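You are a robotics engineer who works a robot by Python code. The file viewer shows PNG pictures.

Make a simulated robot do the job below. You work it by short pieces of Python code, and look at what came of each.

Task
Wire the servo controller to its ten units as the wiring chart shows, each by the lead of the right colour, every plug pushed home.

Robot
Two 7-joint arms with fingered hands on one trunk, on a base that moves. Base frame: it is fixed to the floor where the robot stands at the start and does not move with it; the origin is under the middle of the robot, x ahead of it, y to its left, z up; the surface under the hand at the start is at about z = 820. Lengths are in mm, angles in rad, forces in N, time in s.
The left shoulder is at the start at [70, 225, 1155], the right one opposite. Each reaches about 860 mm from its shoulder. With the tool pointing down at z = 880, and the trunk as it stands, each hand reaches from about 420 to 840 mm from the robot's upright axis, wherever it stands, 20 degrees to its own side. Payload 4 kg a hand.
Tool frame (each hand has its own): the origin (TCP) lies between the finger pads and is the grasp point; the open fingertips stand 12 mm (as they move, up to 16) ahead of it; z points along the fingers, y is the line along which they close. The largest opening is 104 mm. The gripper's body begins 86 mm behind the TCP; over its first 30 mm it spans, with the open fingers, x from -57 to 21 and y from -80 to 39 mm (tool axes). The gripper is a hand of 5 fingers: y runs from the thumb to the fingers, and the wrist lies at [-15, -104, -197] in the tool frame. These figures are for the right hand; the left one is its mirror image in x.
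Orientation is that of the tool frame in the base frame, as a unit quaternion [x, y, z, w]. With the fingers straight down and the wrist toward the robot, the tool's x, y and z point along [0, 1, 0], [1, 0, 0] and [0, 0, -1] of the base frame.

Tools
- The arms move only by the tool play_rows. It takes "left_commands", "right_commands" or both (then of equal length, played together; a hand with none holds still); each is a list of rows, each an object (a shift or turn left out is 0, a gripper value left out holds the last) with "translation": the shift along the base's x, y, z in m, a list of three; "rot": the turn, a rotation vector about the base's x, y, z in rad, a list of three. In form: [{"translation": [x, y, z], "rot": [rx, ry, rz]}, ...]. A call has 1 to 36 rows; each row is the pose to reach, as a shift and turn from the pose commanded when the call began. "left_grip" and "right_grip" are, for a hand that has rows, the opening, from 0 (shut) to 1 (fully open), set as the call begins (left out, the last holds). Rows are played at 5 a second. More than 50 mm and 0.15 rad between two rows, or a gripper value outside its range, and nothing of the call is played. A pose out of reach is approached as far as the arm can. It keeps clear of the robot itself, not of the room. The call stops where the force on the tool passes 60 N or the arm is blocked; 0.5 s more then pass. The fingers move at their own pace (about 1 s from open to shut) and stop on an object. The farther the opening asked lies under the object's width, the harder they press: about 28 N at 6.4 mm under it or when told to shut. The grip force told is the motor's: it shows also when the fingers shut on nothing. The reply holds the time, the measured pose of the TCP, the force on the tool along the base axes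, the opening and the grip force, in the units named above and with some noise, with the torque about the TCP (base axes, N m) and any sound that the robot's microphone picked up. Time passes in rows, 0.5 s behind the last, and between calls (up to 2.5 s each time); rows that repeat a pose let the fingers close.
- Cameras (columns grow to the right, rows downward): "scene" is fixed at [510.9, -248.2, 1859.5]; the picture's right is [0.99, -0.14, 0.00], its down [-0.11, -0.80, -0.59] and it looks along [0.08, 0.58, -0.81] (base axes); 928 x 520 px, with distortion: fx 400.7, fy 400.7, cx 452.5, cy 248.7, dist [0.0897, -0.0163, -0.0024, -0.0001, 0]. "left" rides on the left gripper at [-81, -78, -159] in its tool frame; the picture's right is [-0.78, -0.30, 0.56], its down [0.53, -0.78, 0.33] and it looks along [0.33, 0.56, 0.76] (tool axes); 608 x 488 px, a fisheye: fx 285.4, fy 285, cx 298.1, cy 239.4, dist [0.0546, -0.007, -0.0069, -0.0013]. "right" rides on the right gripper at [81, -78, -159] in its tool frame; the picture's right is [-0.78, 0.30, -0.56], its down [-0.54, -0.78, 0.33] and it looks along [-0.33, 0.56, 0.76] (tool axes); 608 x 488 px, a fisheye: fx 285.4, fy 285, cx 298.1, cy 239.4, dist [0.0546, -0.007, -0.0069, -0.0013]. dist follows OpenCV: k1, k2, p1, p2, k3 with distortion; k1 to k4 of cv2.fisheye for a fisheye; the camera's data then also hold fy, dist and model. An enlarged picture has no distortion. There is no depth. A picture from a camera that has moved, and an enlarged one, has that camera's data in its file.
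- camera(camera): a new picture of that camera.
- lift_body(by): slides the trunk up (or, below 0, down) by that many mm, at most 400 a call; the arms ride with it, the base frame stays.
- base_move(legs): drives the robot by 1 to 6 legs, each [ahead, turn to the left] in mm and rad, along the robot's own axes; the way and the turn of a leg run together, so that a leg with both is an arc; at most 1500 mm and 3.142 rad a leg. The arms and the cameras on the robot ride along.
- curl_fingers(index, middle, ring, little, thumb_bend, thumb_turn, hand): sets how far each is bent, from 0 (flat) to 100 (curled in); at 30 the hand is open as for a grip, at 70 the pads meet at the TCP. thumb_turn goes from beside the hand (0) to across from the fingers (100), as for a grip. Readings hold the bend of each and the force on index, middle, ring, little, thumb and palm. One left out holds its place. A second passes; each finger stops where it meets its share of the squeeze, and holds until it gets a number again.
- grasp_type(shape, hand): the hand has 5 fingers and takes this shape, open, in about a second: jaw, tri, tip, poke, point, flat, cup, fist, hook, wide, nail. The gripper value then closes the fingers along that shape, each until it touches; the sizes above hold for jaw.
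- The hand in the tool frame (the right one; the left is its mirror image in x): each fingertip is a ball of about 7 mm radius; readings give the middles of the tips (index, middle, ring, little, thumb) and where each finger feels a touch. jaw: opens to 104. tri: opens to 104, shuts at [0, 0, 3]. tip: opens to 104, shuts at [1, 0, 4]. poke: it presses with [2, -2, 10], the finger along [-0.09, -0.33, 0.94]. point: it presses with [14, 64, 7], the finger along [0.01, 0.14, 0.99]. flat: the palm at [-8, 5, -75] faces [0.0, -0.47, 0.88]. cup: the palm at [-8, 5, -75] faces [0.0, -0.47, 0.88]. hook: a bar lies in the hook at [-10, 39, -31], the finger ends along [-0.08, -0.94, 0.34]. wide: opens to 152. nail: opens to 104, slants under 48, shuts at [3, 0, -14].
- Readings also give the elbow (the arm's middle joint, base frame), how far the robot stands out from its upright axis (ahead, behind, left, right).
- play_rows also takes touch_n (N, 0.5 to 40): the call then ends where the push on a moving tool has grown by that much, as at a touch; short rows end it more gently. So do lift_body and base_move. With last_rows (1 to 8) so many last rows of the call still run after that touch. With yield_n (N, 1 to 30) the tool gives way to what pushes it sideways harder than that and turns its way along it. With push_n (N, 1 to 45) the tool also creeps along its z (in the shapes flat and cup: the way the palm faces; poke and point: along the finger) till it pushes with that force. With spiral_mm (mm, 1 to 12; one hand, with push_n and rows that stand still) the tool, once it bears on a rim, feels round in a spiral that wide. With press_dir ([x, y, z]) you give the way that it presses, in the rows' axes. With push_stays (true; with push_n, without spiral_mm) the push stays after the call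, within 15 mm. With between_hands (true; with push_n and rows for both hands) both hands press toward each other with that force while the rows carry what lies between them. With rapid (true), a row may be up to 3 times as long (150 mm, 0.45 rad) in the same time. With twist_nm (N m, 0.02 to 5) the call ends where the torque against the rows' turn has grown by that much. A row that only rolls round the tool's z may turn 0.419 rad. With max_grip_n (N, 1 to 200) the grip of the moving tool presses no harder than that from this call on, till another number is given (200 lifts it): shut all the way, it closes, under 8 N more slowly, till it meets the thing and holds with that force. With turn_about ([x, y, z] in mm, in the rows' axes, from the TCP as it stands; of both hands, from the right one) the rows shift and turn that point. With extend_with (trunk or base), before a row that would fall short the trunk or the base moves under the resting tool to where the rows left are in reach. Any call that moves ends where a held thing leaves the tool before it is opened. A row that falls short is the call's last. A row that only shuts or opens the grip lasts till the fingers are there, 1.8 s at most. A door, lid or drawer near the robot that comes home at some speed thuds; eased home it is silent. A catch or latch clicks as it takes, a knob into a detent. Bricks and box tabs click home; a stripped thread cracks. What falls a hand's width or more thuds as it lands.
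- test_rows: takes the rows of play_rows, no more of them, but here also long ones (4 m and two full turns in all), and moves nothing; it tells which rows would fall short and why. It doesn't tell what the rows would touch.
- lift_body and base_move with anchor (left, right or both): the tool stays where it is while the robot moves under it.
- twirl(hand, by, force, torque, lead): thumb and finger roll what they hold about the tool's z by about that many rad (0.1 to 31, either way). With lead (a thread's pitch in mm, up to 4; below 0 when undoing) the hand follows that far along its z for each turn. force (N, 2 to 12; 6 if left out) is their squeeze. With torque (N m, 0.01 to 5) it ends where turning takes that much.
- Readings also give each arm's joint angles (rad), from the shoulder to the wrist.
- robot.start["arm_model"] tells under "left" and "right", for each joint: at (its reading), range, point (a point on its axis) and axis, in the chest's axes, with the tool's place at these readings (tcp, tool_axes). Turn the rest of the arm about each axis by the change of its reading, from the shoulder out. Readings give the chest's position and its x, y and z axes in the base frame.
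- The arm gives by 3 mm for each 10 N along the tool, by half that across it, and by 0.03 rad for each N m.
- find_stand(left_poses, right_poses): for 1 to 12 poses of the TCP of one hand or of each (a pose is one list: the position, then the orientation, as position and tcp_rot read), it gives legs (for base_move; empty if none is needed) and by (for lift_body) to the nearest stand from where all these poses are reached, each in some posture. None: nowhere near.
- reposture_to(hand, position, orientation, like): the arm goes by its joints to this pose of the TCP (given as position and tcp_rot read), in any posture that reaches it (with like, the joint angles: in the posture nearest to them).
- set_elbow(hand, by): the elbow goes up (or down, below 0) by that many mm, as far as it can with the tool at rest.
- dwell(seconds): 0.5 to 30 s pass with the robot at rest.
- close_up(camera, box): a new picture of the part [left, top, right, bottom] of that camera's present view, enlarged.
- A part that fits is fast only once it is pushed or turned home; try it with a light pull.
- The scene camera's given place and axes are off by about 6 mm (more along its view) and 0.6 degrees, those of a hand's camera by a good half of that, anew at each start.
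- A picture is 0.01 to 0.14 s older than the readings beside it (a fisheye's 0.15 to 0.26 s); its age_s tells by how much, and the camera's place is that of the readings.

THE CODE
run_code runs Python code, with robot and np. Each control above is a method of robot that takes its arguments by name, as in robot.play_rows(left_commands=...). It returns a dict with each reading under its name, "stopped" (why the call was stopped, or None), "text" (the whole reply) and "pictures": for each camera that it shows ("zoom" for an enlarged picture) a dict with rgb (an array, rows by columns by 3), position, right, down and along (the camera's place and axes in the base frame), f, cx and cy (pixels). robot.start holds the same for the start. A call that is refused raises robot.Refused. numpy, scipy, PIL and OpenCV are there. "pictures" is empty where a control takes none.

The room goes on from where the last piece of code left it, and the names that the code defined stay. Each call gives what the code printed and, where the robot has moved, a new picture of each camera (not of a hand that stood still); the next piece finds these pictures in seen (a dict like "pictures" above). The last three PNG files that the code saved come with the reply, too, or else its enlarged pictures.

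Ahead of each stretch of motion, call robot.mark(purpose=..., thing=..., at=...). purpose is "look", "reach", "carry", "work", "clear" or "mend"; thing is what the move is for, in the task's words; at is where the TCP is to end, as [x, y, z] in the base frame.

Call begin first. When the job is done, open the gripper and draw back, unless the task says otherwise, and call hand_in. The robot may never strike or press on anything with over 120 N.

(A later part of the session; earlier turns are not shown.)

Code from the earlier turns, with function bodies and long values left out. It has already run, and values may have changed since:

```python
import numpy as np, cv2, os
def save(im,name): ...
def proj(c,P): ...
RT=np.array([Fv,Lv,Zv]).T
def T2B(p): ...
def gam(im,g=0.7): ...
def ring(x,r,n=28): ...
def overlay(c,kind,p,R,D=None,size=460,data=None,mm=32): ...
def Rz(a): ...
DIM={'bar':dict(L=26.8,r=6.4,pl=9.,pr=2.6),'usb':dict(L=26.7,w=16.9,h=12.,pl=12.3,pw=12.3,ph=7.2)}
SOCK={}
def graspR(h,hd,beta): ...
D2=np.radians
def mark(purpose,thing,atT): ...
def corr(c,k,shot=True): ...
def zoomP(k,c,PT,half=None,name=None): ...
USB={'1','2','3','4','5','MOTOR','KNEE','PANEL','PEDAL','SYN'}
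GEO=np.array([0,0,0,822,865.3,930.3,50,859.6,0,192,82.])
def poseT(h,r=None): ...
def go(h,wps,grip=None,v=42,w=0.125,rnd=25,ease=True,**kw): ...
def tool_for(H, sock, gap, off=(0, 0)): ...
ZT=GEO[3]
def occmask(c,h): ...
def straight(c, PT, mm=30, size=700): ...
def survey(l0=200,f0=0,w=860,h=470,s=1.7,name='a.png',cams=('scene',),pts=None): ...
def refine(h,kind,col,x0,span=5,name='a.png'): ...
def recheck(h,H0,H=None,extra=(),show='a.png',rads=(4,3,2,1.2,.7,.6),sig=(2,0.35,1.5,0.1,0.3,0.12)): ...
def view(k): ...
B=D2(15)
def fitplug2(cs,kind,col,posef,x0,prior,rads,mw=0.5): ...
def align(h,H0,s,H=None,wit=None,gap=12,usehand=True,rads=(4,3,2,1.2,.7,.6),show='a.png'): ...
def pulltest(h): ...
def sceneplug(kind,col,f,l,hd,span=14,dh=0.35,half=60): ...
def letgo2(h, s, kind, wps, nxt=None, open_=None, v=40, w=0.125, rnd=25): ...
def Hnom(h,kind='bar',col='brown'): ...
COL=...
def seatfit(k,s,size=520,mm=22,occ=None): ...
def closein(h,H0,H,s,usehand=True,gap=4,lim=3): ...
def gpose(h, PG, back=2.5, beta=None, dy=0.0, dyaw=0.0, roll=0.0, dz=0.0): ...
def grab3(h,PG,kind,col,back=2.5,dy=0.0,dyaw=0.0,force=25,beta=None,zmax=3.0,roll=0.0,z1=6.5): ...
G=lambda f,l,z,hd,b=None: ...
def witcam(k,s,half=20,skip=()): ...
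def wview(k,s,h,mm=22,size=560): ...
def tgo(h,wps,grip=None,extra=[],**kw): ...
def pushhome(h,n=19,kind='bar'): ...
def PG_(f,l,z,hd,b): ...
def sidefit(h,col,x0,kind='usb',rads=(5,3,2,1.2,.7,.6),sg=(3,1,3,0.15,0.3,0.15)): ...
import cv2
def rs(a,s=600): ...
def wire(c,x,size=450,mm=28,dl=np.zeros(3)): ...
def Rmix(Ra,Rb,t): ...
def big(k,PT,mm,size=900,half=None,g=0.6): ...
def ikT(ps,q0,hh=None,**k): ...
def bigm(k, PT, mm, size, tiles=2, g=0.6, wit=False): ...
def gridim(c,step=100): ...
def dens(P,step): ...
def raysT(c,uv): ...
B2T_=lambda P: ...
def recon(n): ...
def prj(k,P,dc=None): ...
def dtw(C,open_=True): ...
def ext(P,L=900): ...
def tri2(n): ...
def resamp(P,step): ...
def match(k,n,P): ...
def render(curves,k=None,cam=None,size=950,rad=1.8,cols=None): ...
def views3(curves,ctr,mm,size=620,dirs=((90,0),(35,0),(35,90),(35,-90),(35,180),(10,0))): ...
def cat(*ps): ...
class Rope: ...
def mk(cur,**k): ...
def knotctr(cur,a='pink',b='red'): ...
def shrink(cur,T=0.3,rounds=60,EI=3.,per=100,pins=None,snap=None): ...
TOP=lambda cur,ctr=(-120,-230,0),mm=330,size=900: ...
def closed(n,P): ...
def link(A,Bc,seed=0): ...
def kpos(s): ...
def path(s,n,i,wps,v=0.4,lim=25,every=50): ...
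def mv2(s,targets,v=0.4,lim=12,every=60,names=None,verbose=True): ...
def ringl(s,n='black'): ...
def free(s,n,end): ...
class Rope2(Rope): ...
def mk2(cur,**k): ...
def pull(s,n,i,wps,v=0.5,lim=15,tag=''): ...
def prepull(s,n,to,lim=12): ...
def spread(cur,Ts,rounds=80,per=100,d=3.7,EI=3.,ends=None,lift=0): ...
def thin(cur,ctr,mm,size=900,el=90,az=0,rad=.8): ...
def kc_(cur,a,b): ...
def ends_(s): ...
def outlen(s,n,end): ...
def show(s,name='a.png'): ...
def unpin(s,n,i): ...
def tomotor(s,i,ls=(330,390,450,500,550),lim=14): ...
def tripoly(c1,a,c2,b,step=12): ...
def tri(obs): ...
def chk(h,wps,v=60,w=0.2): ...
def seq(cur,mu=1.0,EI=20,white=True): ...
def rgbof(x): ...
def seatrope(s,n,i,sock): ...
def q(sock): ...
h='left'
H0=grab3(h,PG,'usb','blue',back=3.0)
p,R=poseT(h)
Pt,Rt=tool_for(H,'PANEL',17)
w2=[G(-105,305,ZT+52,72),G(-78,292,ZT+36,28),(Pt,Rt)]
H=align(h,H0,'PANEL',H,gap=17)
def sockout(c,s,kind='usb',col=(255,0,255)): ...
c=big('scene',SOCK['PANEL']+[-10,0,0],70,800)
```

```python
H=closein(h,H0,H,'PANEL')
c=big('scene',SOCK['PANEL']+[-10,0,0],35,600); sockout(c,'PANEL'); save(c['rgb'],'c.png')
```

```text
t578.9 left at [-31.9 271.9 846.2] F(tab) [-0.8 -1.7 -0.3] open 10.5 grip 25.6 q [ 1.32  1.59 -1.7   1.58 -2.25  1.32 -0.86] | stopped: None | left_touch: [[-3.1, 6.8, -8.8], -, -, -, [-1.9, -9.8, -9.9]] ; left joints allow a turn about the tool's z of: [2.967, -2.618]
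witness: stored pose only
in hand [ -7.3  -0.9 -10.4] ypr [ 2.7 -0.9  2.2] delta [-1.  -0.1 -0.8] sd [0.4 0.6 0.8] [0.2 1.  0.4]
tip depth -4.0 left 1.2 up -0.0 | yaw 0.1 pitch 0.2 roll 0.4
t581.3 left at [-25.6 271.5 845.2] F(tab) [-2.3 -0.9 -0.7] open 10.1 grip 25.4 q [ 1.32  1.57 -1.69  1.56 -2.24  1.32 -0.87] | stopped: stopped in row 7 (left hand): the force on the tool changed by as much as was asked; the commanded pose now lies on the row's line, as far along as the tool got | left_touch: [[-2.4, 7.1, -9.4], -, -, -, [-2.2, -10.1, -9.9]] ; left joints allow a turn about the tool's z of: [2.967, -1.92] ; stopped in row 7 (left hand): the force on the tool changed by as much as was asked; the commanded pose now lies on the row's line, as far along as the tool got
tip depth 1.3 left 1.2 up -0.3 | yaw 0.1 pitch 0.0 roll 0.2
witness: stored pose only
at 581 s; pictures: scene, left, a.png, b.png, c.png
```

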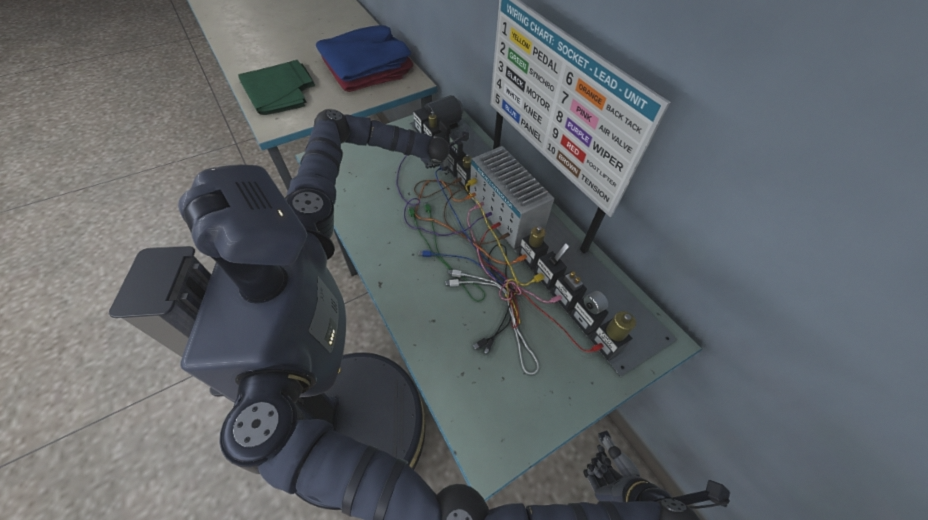

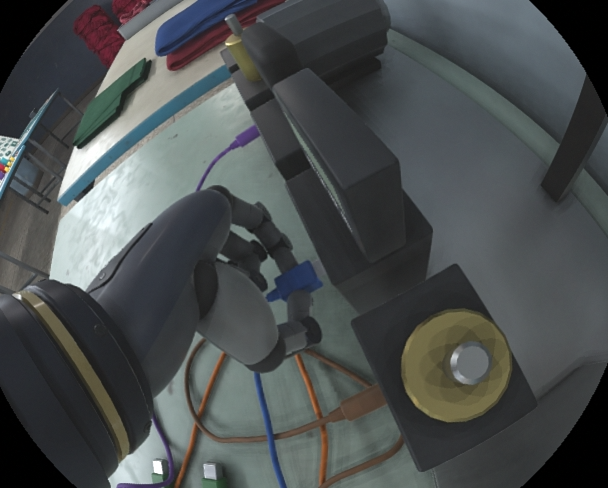

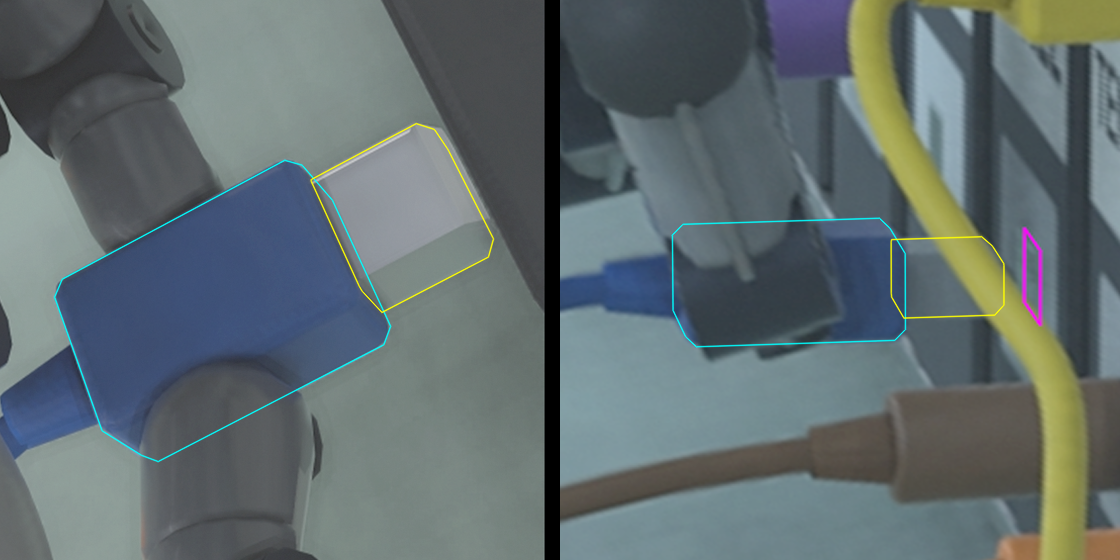

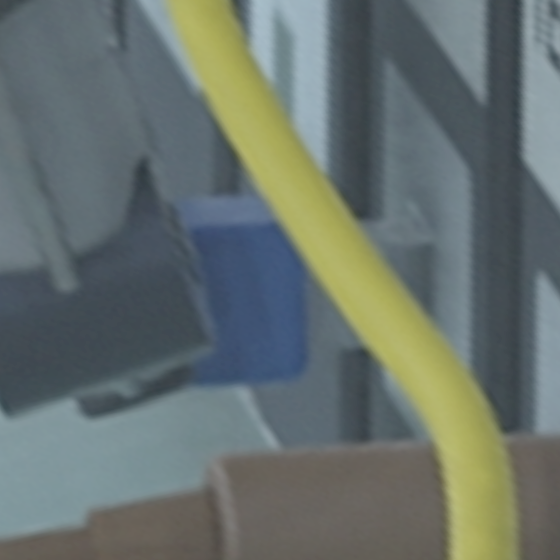

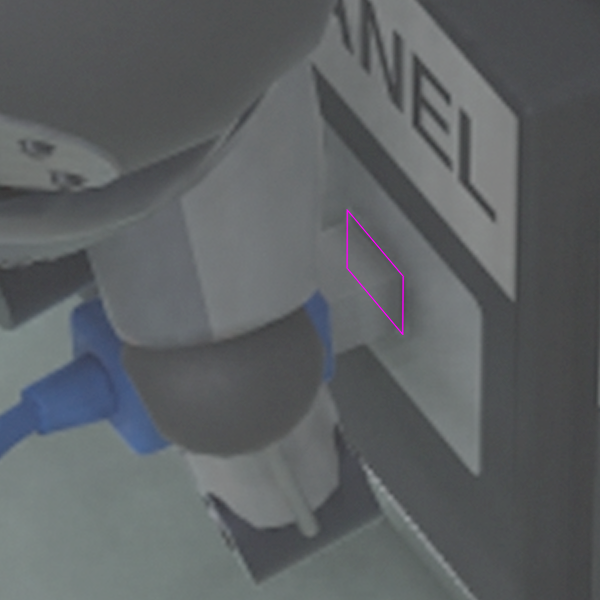

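```python
def stretch(im,lo=1,hi=99.5):
    a,b=np.percentile(im[im.sum(2)>0],[lo,hi]); return (np.clip((im.astype(float)-a)/(b-a),0,1)*255).astype(np.uint8)
def avgbig(k,PT,mm,size,n=4,half=None):
    cs=[big(k,PT,mm,size,half=half) for _ in range(n)]; c=cs[0]; c['rgb']=stretch(np.mean([x['rgb'] for x in cs],0).astype(np.uint8)).copy(); return c
c=avgbig('scene',SOCK['PANEL']+[-4,0,0],16,700,half=14); a=c['rgb'].copy(); sockout(c,'PANEL')
save(np.hstack([a,c['rgb']]),'a.png')
H2=align(h,H0,'PANEL',H,wit=['right','scene'],gap=0,rads=(2,1.2,.7,.6),show='b.png')
```

```text
witness: stored pose only
tie: no socket seen
in hand [ -7.1  -0.9 -10.3] ypr [ 2.9 -2.2  2.7] delta [-0.4 -0.6 -1.1] sd [0.4 0.7 0.9] [0.2 0.3 0.4]
tip depth 2.3 left 0.2 up -0.3 | yaw 0.5 pitch 1.2 roll 0.6
at 581 s; pictures: a.png, b.png
```

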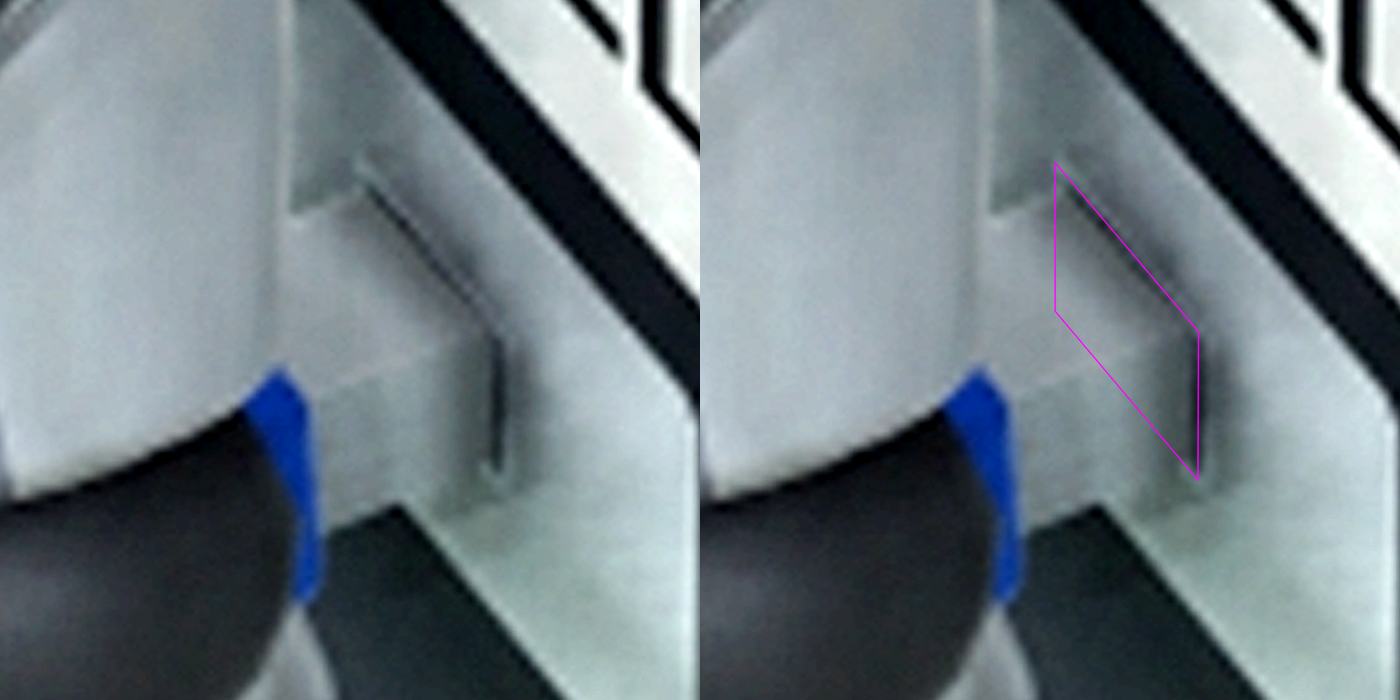

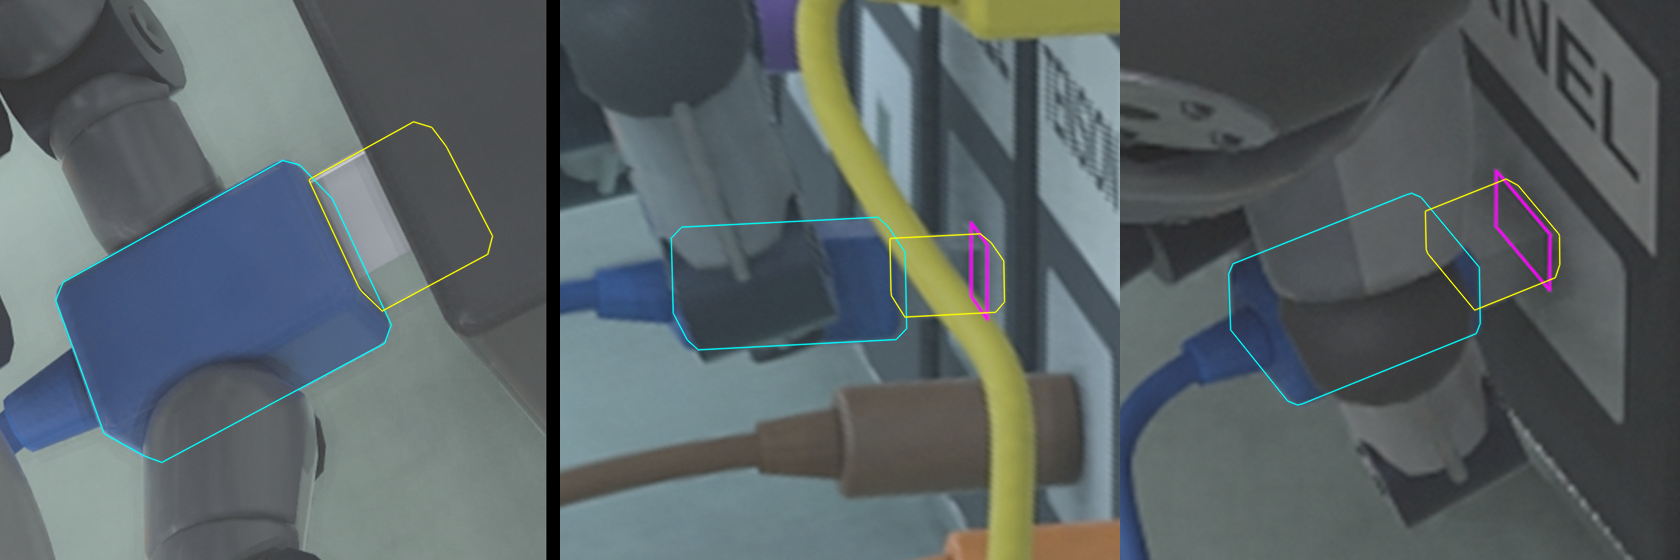

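```python
snap,d=pushhome(h,kind='usb')
if snap: pulltest(h)
c=avgbig('scene',SOCK['PANEL']+[-10,0,0],26,600,half=20); a=wview('right','PANEL',h,size=600)
save(np.hstack([c['rgb'],a['rgb']]),'a.png')
```

```text
t583.8 left at [-11.4 269.4 844.5] F(tab) [-12.8  -1.2  -0.8] open 10.1 grip 25.0 q [ 1.32  1.53 -1.68  1.48 -2.22  1.31 -0.9 ] | stopped: None | left_mean force: [-11.02, -6.71, 0.02] ; left_touch: [[-3.6, 6.8, -11.6], -, -, -, [-0.7, -10.1, -15.4]] ; right_mean force: [-0.07, 0.28, -0.12] ; left joints allow a turn about the tool's z of: [1.396, -1.571] ; heard: snap
push: went [13.7 -1.6 -0.6] snap True
t585.2 left at [-13.3 270.  844.5] F(tab) [4.5 2.  1.5] open 10.1 grip 25.0 q [ 1.32  1.55 -1.68  1.51 -2.23  1.32 -0.89] | stopped: None | left_mean force: [0.57, 1.45, 0.04] ; left_touch: [[-5.9, 6.5, -9.0], -, -, -, [-2.9, -9.9, -14.4]] ; right_mean force: [0.11, 0.03, -0.06] ; left joints allow a turn about the tool's z of: [1.571, -1.745]
pull: went [-1.9  0.6  0. ]
witness: stored pose only
at 585 s; pictures: scene, left, a.png
```

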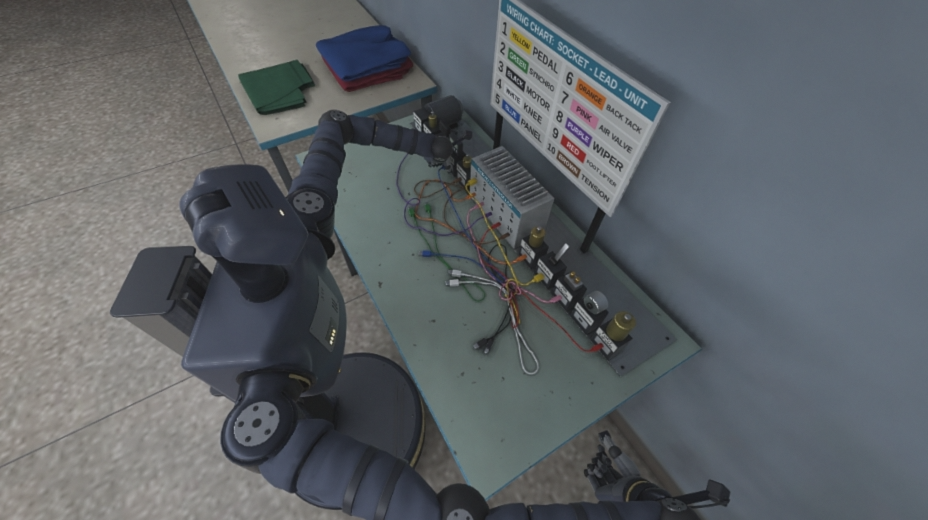

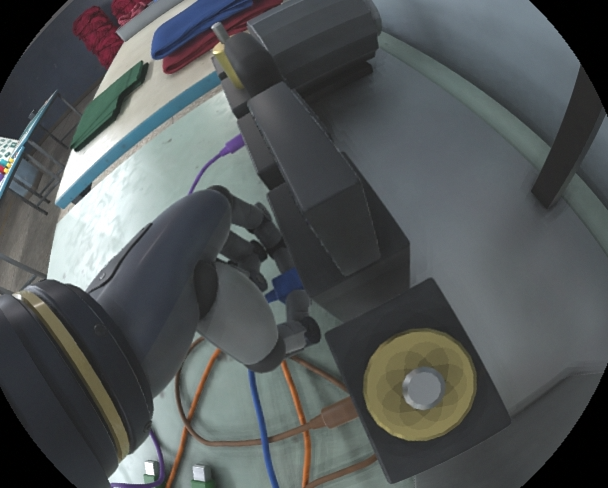

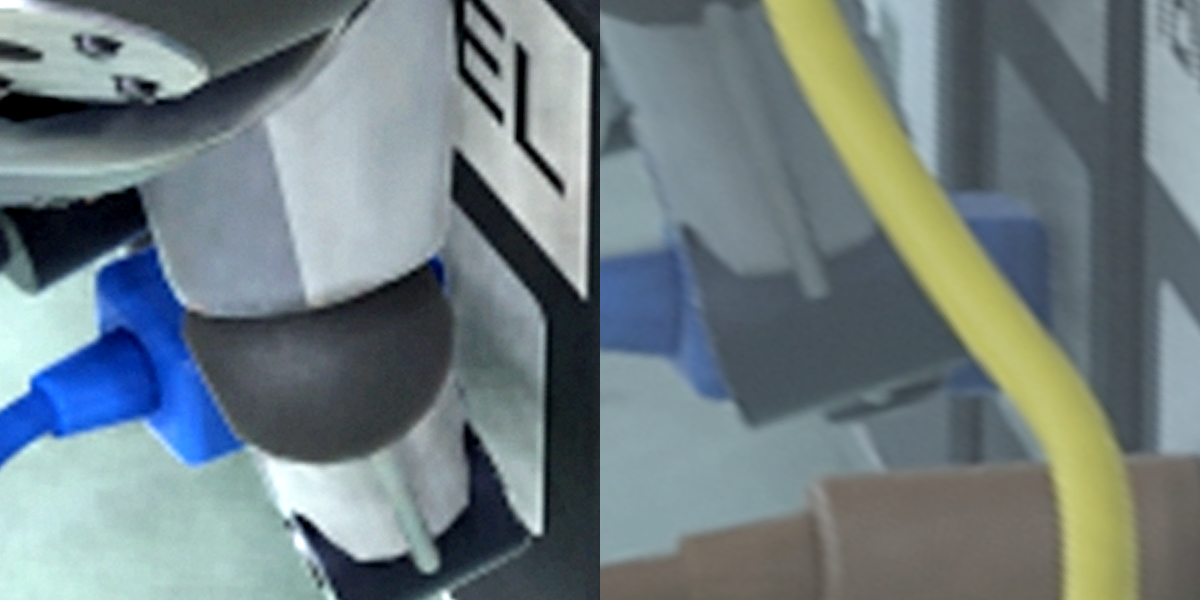

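```python
Zs=survey(l0=260,f0=-20,w=760,h=340,s=1.9,name='a.png',cams=('scene',))
PG,im=sceneplug('usb','blue',-246,-14,D2(138)); save(im,'b.png')
tgt,Rg=gpose(h,PG,back=3.0); p,R=poseT(h)
w1=[(p+[-30,0,45],R),G(-130,220,ZT+115,25),G(-210,90,ZT+115,85),(tgt+[0,0,65],graspR(h,PG[3]-0.1,B)),(tgt+[0,0,22],Rg)]
Pt,Rt=tool_for(Hnom(h,'usb','blue'),'5',18)
w2=[(tgt+[0,0,45],Rg),G(-200,-50,ZT+110,90),G(-130,-95,ZT+125,30),(Pt,Rt)]
print(chk(h,w1),chk(h,w1+w2))
```

```text
blue score 0.91 [-247.5  -15.   824.6] hd 146.0 pitch -0.1 roll -1.4
True True
at 585 s; pictures: scene, a.png, b.png
```

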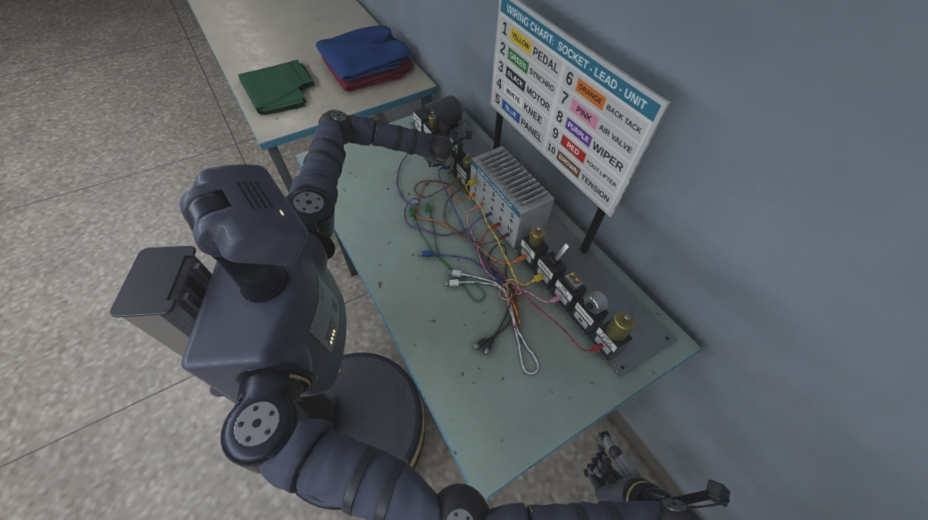

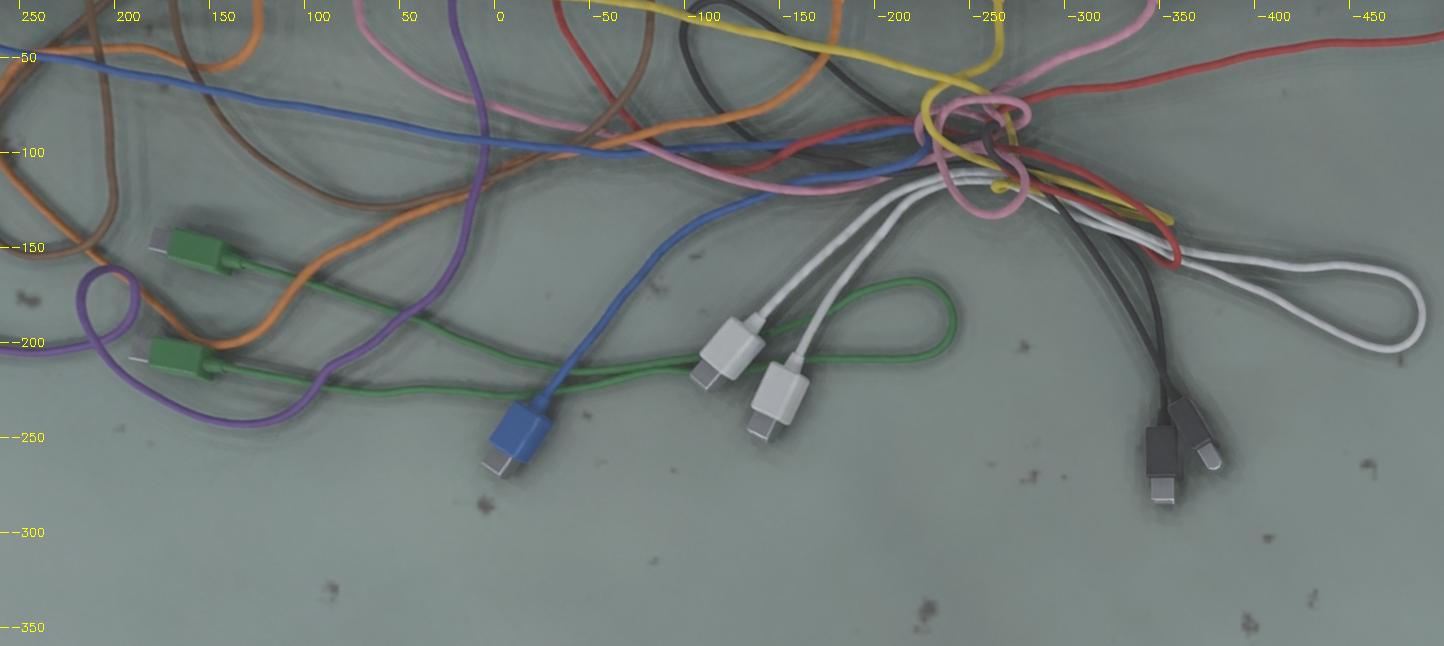

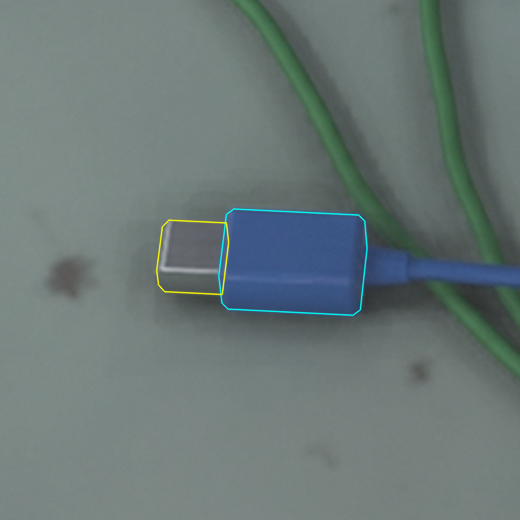

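```python
r=letgo2(h,'PANEL','usb',w1[1:],nxt=('reach','blue plug',tgt),open_=24,rnd=60)
PG=refine(h,'usb','blue',PG)
c=avgbig('scene',SOCK['PANEL']+[-10,0,0],26,600,half=20); save(c['rgb'],'b.png')
```

```text
t588.9 left at [-43.8 270.6 888.7] F(tab) [ 0.5 -0.3  0. ] open 24.7 grip 0.0 q [ 1.35  1.67 -1.6   1.68 -2.23  1.43 -0.93] | stopped: None | left joints allow a turn about the tool's z of: [1.396, -6.283]
t596.5 left at [-246.6  -18.1  835.7] F(tab) [-0.2  0.2  0.7] open 24.7 grip 0.0 q [-0.83  2.15  0.06  1.86 -0.42  0.93  1.33] | stopped: None | left joints allow a turn about the tool's z of: [6.109, -3.491]
blue score 0.89 [-248.7  -14.2  824.9] hd 145.3 pitch 0.1 roll -1.2
in tool [-0.9 -0.2 11.6]
at 597 s; pictures: scene, left, a.png, b.png
```

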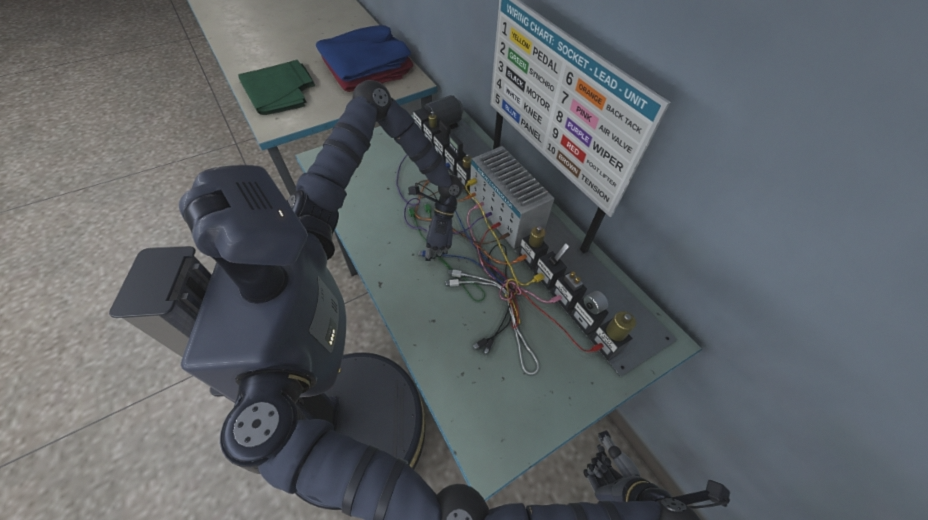

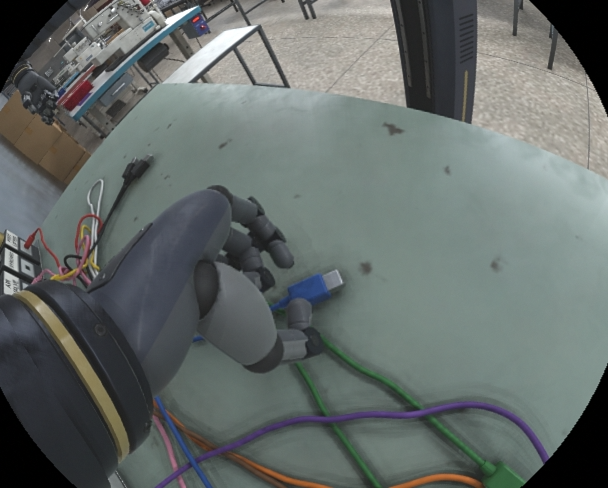

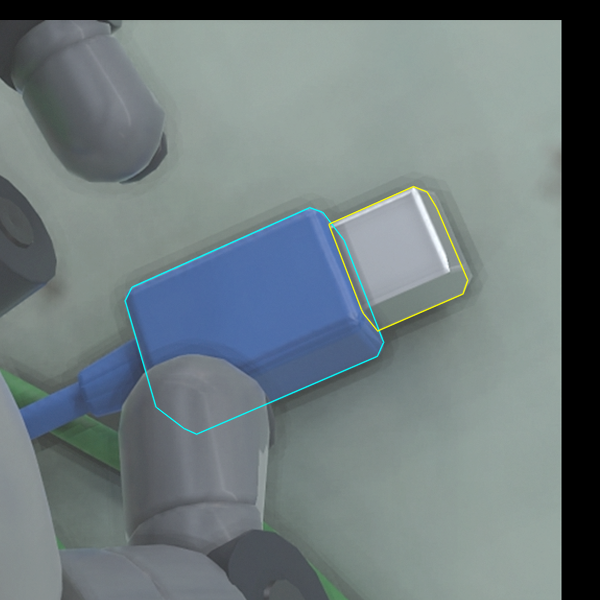

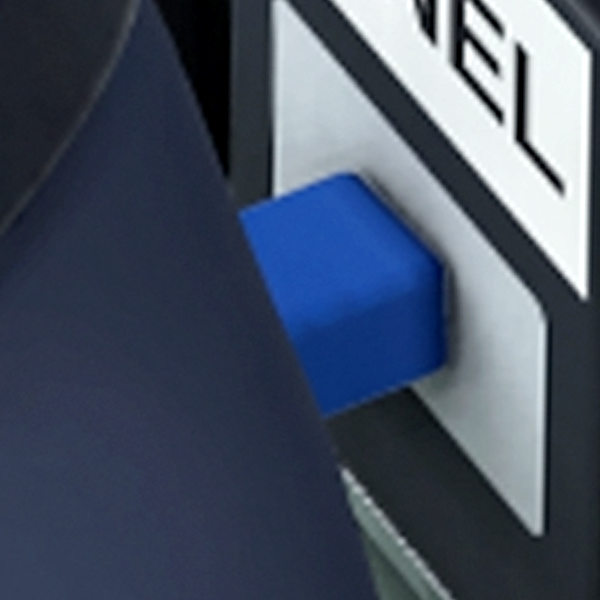

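```python
H0=grab3(h,PG,'usb','blue',back=2.2,zmax=4)
```

```text
t599.3 left at [-246.6  -18.   814.2] F(tab) [ 0.8 -0.2  1.6] open 24.6 grip 0.0 q [-0.93  2.14  0.11  1.83 -0.42  0.9   1.28] | stopped: stopped in row 11 (left hand): the force on the tool changed by as much as was asked; the commanded pose now lies on the row's line, as far along as the tool got | left joints allow a turn about the tool's z of: [1.222, -3.491] ; stopped in row 11 (left hand): the force on the tool changed by as much as was asked; the commanded pose now lies on the row's line, as far along as the tool got
height over plan 1.2
t601.2 left at [-247.2  -18.1  814.3] F(tab) [1.8 0.  3.2] open 10.0 grip 24.5 q [-0.93  2.13  0.11  1.83 -0.42  0.9   1.28] | stopped: None | left_mean force: [0.34, 1.29, 2.68] ; left_touch: [[0.8, 7.1, -7.7], -, -, -, [-1.0, -10.5, -10.0]] ; right_mean force: [-0.01, -0.04, -0.05] ; left joints allow a turn about the tool's z of: [1.222, -3.491]
[-4.1, 12.3, -13.5] [-3.4, -14.9, -15.0] [23.4, 0.0, 0.0, 0.2, 24.4, 0.1]
blue score 0.91 [-248.9  -14.1  825.4] hd 145.7 pitch -0.1 roll -0.3
in hand: centre [ -6.56  -1.54 -10.14] pinch in plug [-3.7  0.2  3.3] yaw pitch roll [ 0.2 -0.7 -0.9] sd [0.17 0.16 0.29] [0.4 0.7 1.4]
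at 601 s; pictures: scene, left, a.png
```

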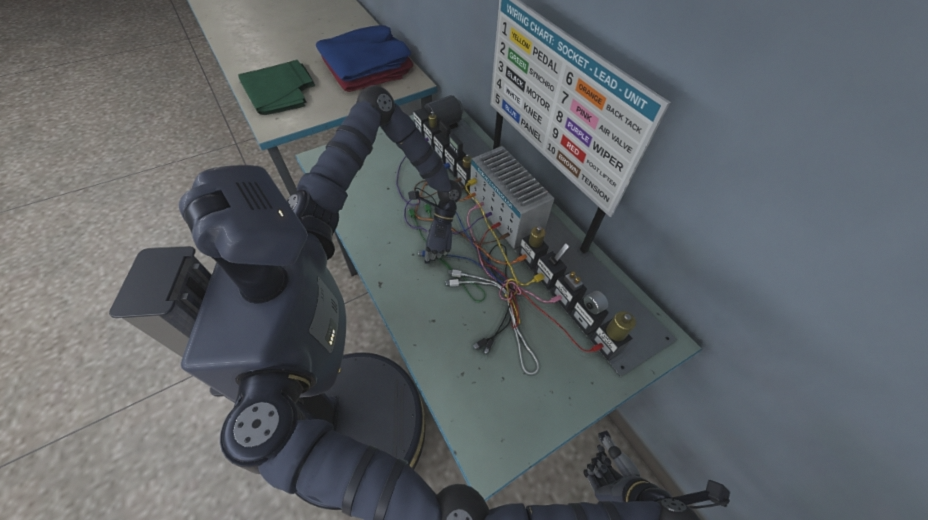

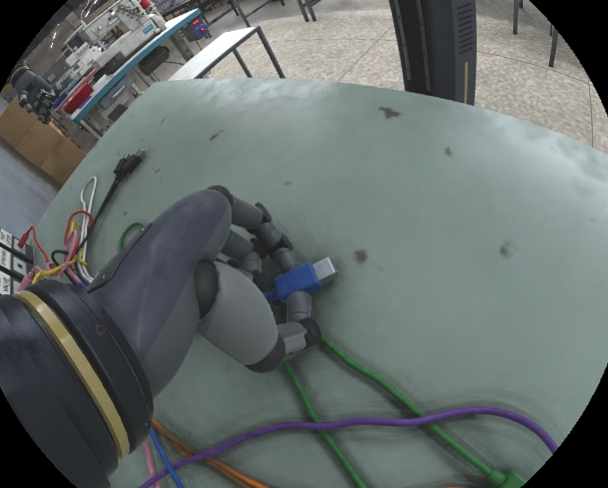

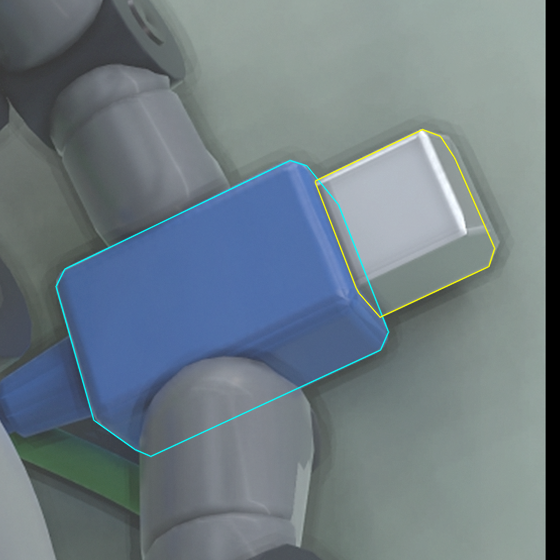

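```python
p,R=poseT(h); Pt,Rt=tool_for(H0,'5',17)
w2=[(p+[0,0,12],R),(p+[4,-3,48],graspR(h,D2(140),B)),G(-195,-55,ZT+100,88),G(-120,-98,ZT+112,25),(Pt+[-20,0,2],Rt),(Pt,Rt)]
mark('carry','blue plug',Pt)
r=tgo(h,w2,v=26,w=0.125,rnd=30)
if r:
    H=recheck(h,H0,show='b.png'); H=align(h,H0,'5',H,gap=17)
```

```text
t606.4 left at [ -47.1 -103.2  914.7] F(tab) [ 0.   0.  -0.4] open 9.5 grip 25.0 q [-1.1   2.56  0.68  1.65 -1.56  1.56 -0.14] | stopped: None | left_touch: [[-0.7, 7.6, -9.4], -, -, -, [-1.0, -9.9, -8.3]] ; left joints allow a turn about the tool's z of: [3.491, -6.283]
in hand: centre [ -6.81  -1.45 -10.34] pinch in plug [-3.7 -0.2  2.8] yaw pitch roll [-0.3 -1.6 -2.3] sd [0.18 0.18 0.32] [0.4 0.8 2. ]
witness: 4 sockets, shift 0.61
in hand [ -6.7  -1.3 -10. ] ypr [-0.1 -1.2 -0. ] delta [-3.   0.3 -0.6] sd [0.3 0.5 1.2] [0.2 0.9 0.4]
tip depth -20.6 left 0.3 up -1.5 | yaw -0.6 pitch 0.6 roll 0.9
at 606 s; pictures: scene, left, b.png, a.png
```

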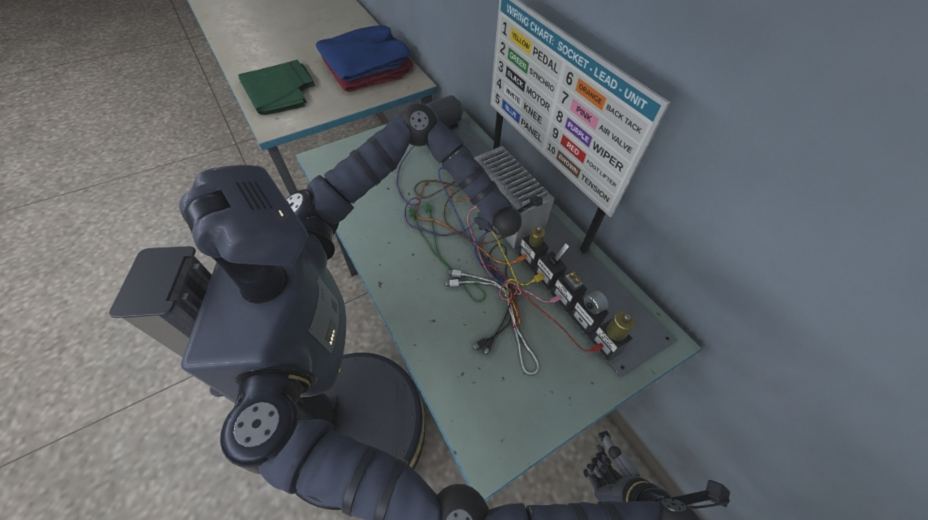

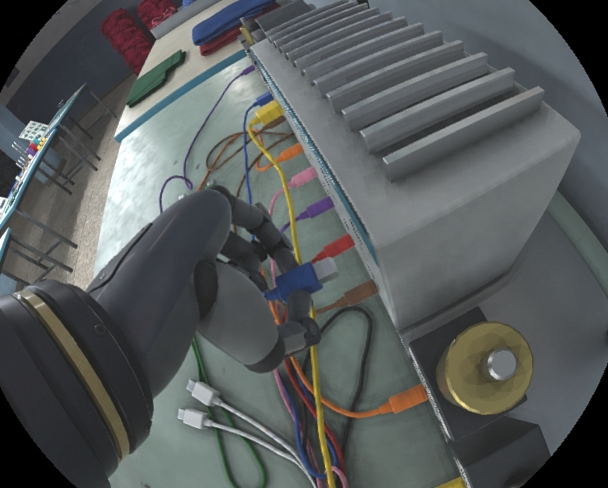

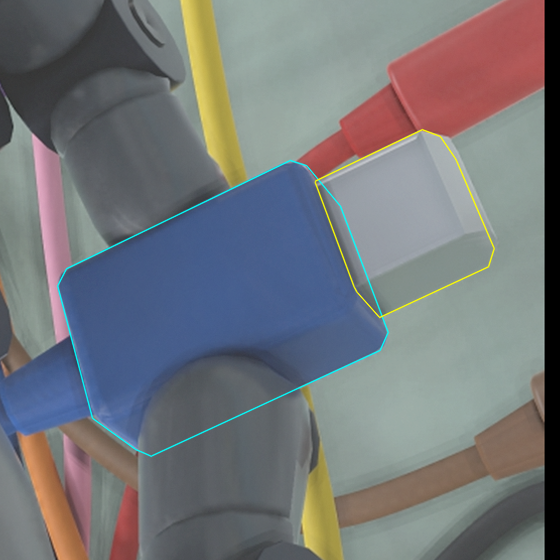

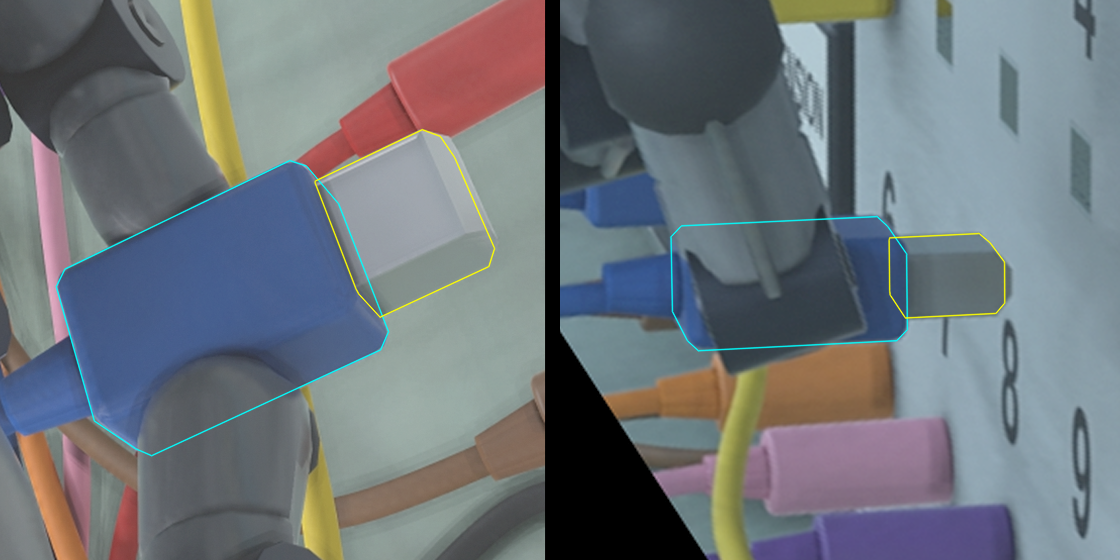

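```python
def handtie(h,socks,dl,show='c.png'):
    # apparent offset of seated plugs in the hand camera; the hand's true place = reading - offset
    out=[]; ims=[]; c0=view(h)
    for s_ in socks:
        kind='usb' if s_ in USB else 'bar'; D=DIM[kind]; Rs=Rz(GEO[2]); ctr=SOCK[s_]+Rs@[-D['L']/2,0,0]
        c=corr(zoomP(h,c0,ctr,30),h); c['occ']=occmask(c,h)
        posef=lambda x,i=0:(T2B(SOCK[s_]+x),RT@Rs)
        x0=-np.array(dl,float); x,sd=fitplug2([c],kind,COL[s_],posef,x0,lambda x:(x-x0)/[1.0,3,0.3],(3,2,1.2,.7,.6))
        print(s_,'hand delta',(-x).round(1),'sd',sd.round(1)); out.append(-x); ims.append(overlay(c,kind,*posef(x),size=420,mm=30))
    save(np.hstack(ims),show); return np.array(out)
o=handtie(h,['8','9','10','BACK'],H['delta'])
```

```text
8 hand delta [-1.9  0.  -0.4] sd [0.  0.2 0.3]
9 hand delta [-1.9  0.8 -0.6] sd [0.1 0.2 0.3]
10 hand delta [-2.  -0.3 -0.4] sd [0.  0.1 0.3]
BACK hand delta [-2.  -1.2 -0.3] sd [0.  0.  0.3]
at 606 s; pictures: c.png
```

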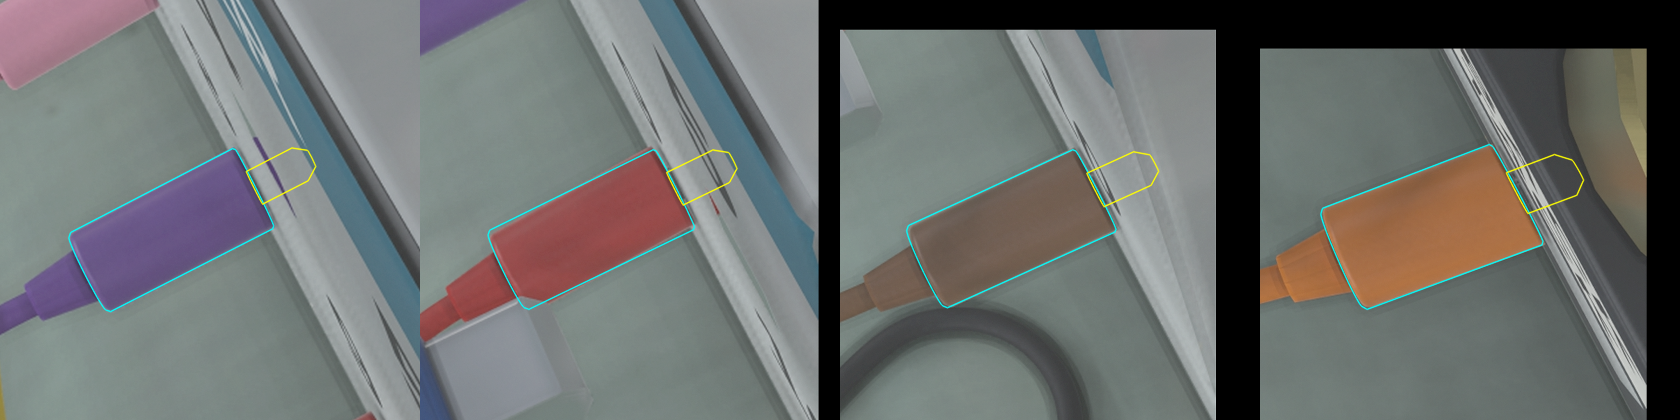

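```python
H=closein(h,H0,H,'5')
```

```text
t607.8 left at [ -31.4 -104.1  918.5] F(tab) [ 0.3 -0.2 -0.7] open 9.5 grip 25.3 q [-1.12  2.56  0.7   1.57 -1.56  1.56 -0.2 ] | stopped: None | left_touch: [[-1.3, 6.6, -9.2], -, -, -, [-0.6, -9.8, -8.9]] ; left joints allow a turn about the tool's z of: [3.491, -0.175]
witness: 3 sockets, shift 0.57
in hand [-6.6 -1.2 -9.8] ypr [-0.2 -1.5  0.1] delta [-1.  -0.3 -2.2] sd [0.3 0.5 1.1] [0.2 0.9 0.4]
tip depth -2.4 left -0.9 up 0.3 | yaw -0.1 pitch 0.4 roll 0.0
t609.6 left at [ -24.5 -102.9  917.7] F(tab) [-0.5  0.2 -0.4] open 9.5 grip 24.7 q [-1.13  2.57  0.7   1.54 -1.55  1.56 -0.22] | stopped: stopped in row 6 (left hand): the force on the tool changed by as much as was asked; the commanded pose now lies on the row's line, as far along as the tool got | left_touch: [[0.0, 6.7, -7.7], -, -, -, [-1.3, -10.9, -8.6]] ; left joints allow a turn about the tool's z of: [3.491, -0.175] ; stopped in row 6 (left hand): the force on the tool changed by as much as was asked; the commanded pose now lies on the row's line, as far along as the tool got
tip depth 3.8 left -0.1 up -0.9 | yaw 0.2 pitch 0.0 roll -0.1
witness: stored pose only
at 610 s; pictures: scene, left, a.png, b.png
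```

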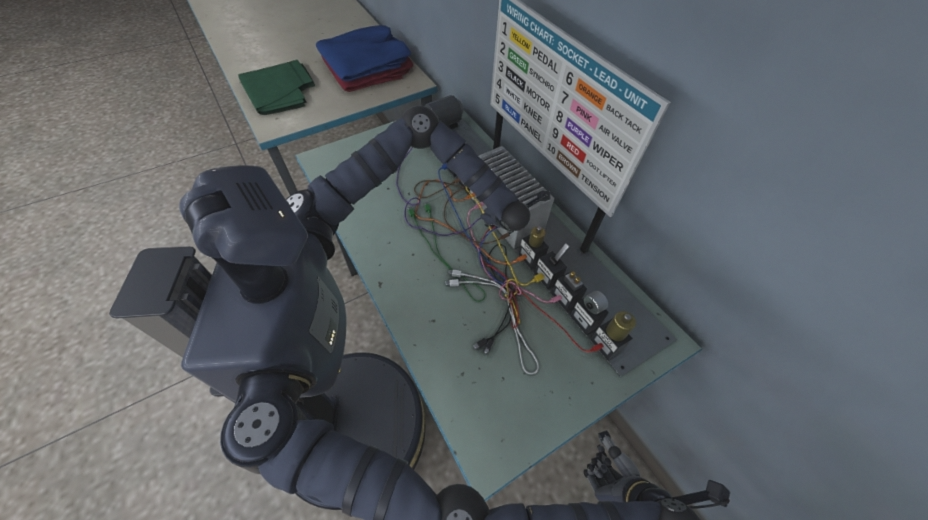

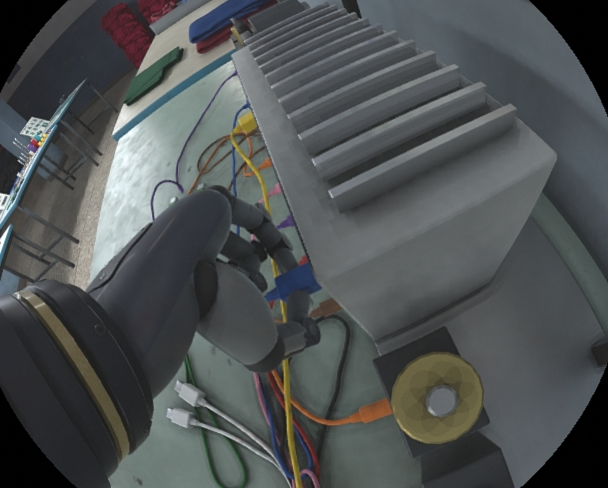

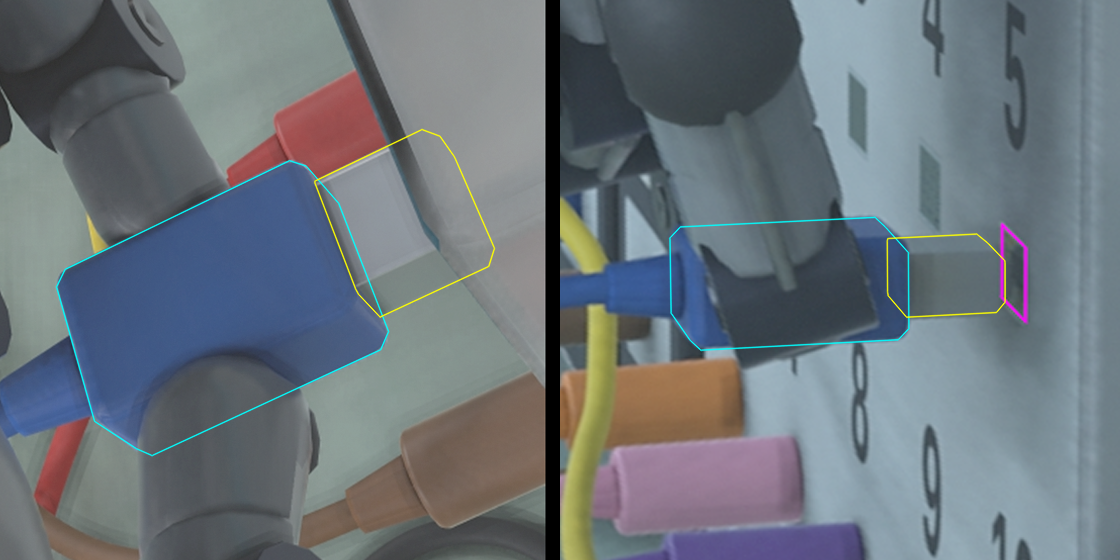

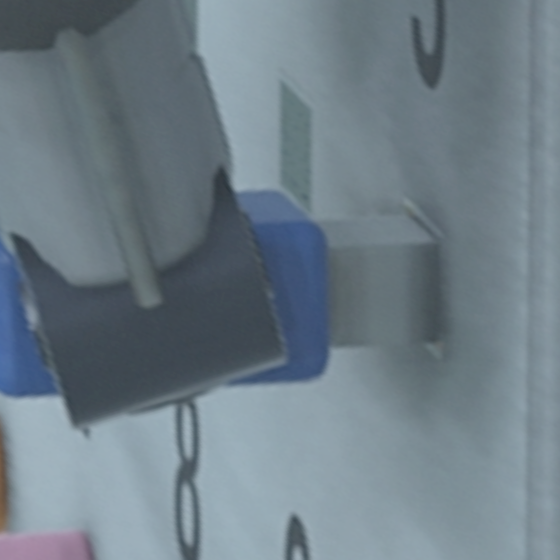

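```python
p,R=poseT(h); ok=chk(h,[(p+[18,0,0],R)])
if ok:
    snap,d=pushhome(h,kind='usb')
    if snap: pulltest(h)
    im=seatfit('right','5',occ=h); save(im if not isinstance(im,tuple) else im[-1],'a.png')
```

```text
t611.4 left at [ -15.5 -102.1  917.6] F(tab) [-16.3  -0.6  -0.1] open 9.1 grip 24.9 q [-1.14  2.58  0.7   1.49 -1.54  1.55 -0.27] | stopped: None | left_mean force: [-12.43, -5.27, -0.77] ; left_touch: [[-2.1, 8.3, -9.5], -, -, -, [1.3, -8.9, -13.9]] ; left hand out of reach, approached as far as the arm can: row 8 (row 8: joint 1, 2 at its end (1 is at the shoulder); short by 0.0 mm and 0.0 rad) ; right_mean force: [-0.08, 0.03, 0.05] ; left joints allow a turn about the tool's z of: [3.491, 0.0]
push: went [ 9.   0.9 -0.1] snap False
witness: stored pose only
5 tied True gap 2.64 dz -1.39 yaw -3.2 droop 0.2 [0.18 0.3  0.28]
at 611 s; pictures: scene, left, a.png
```

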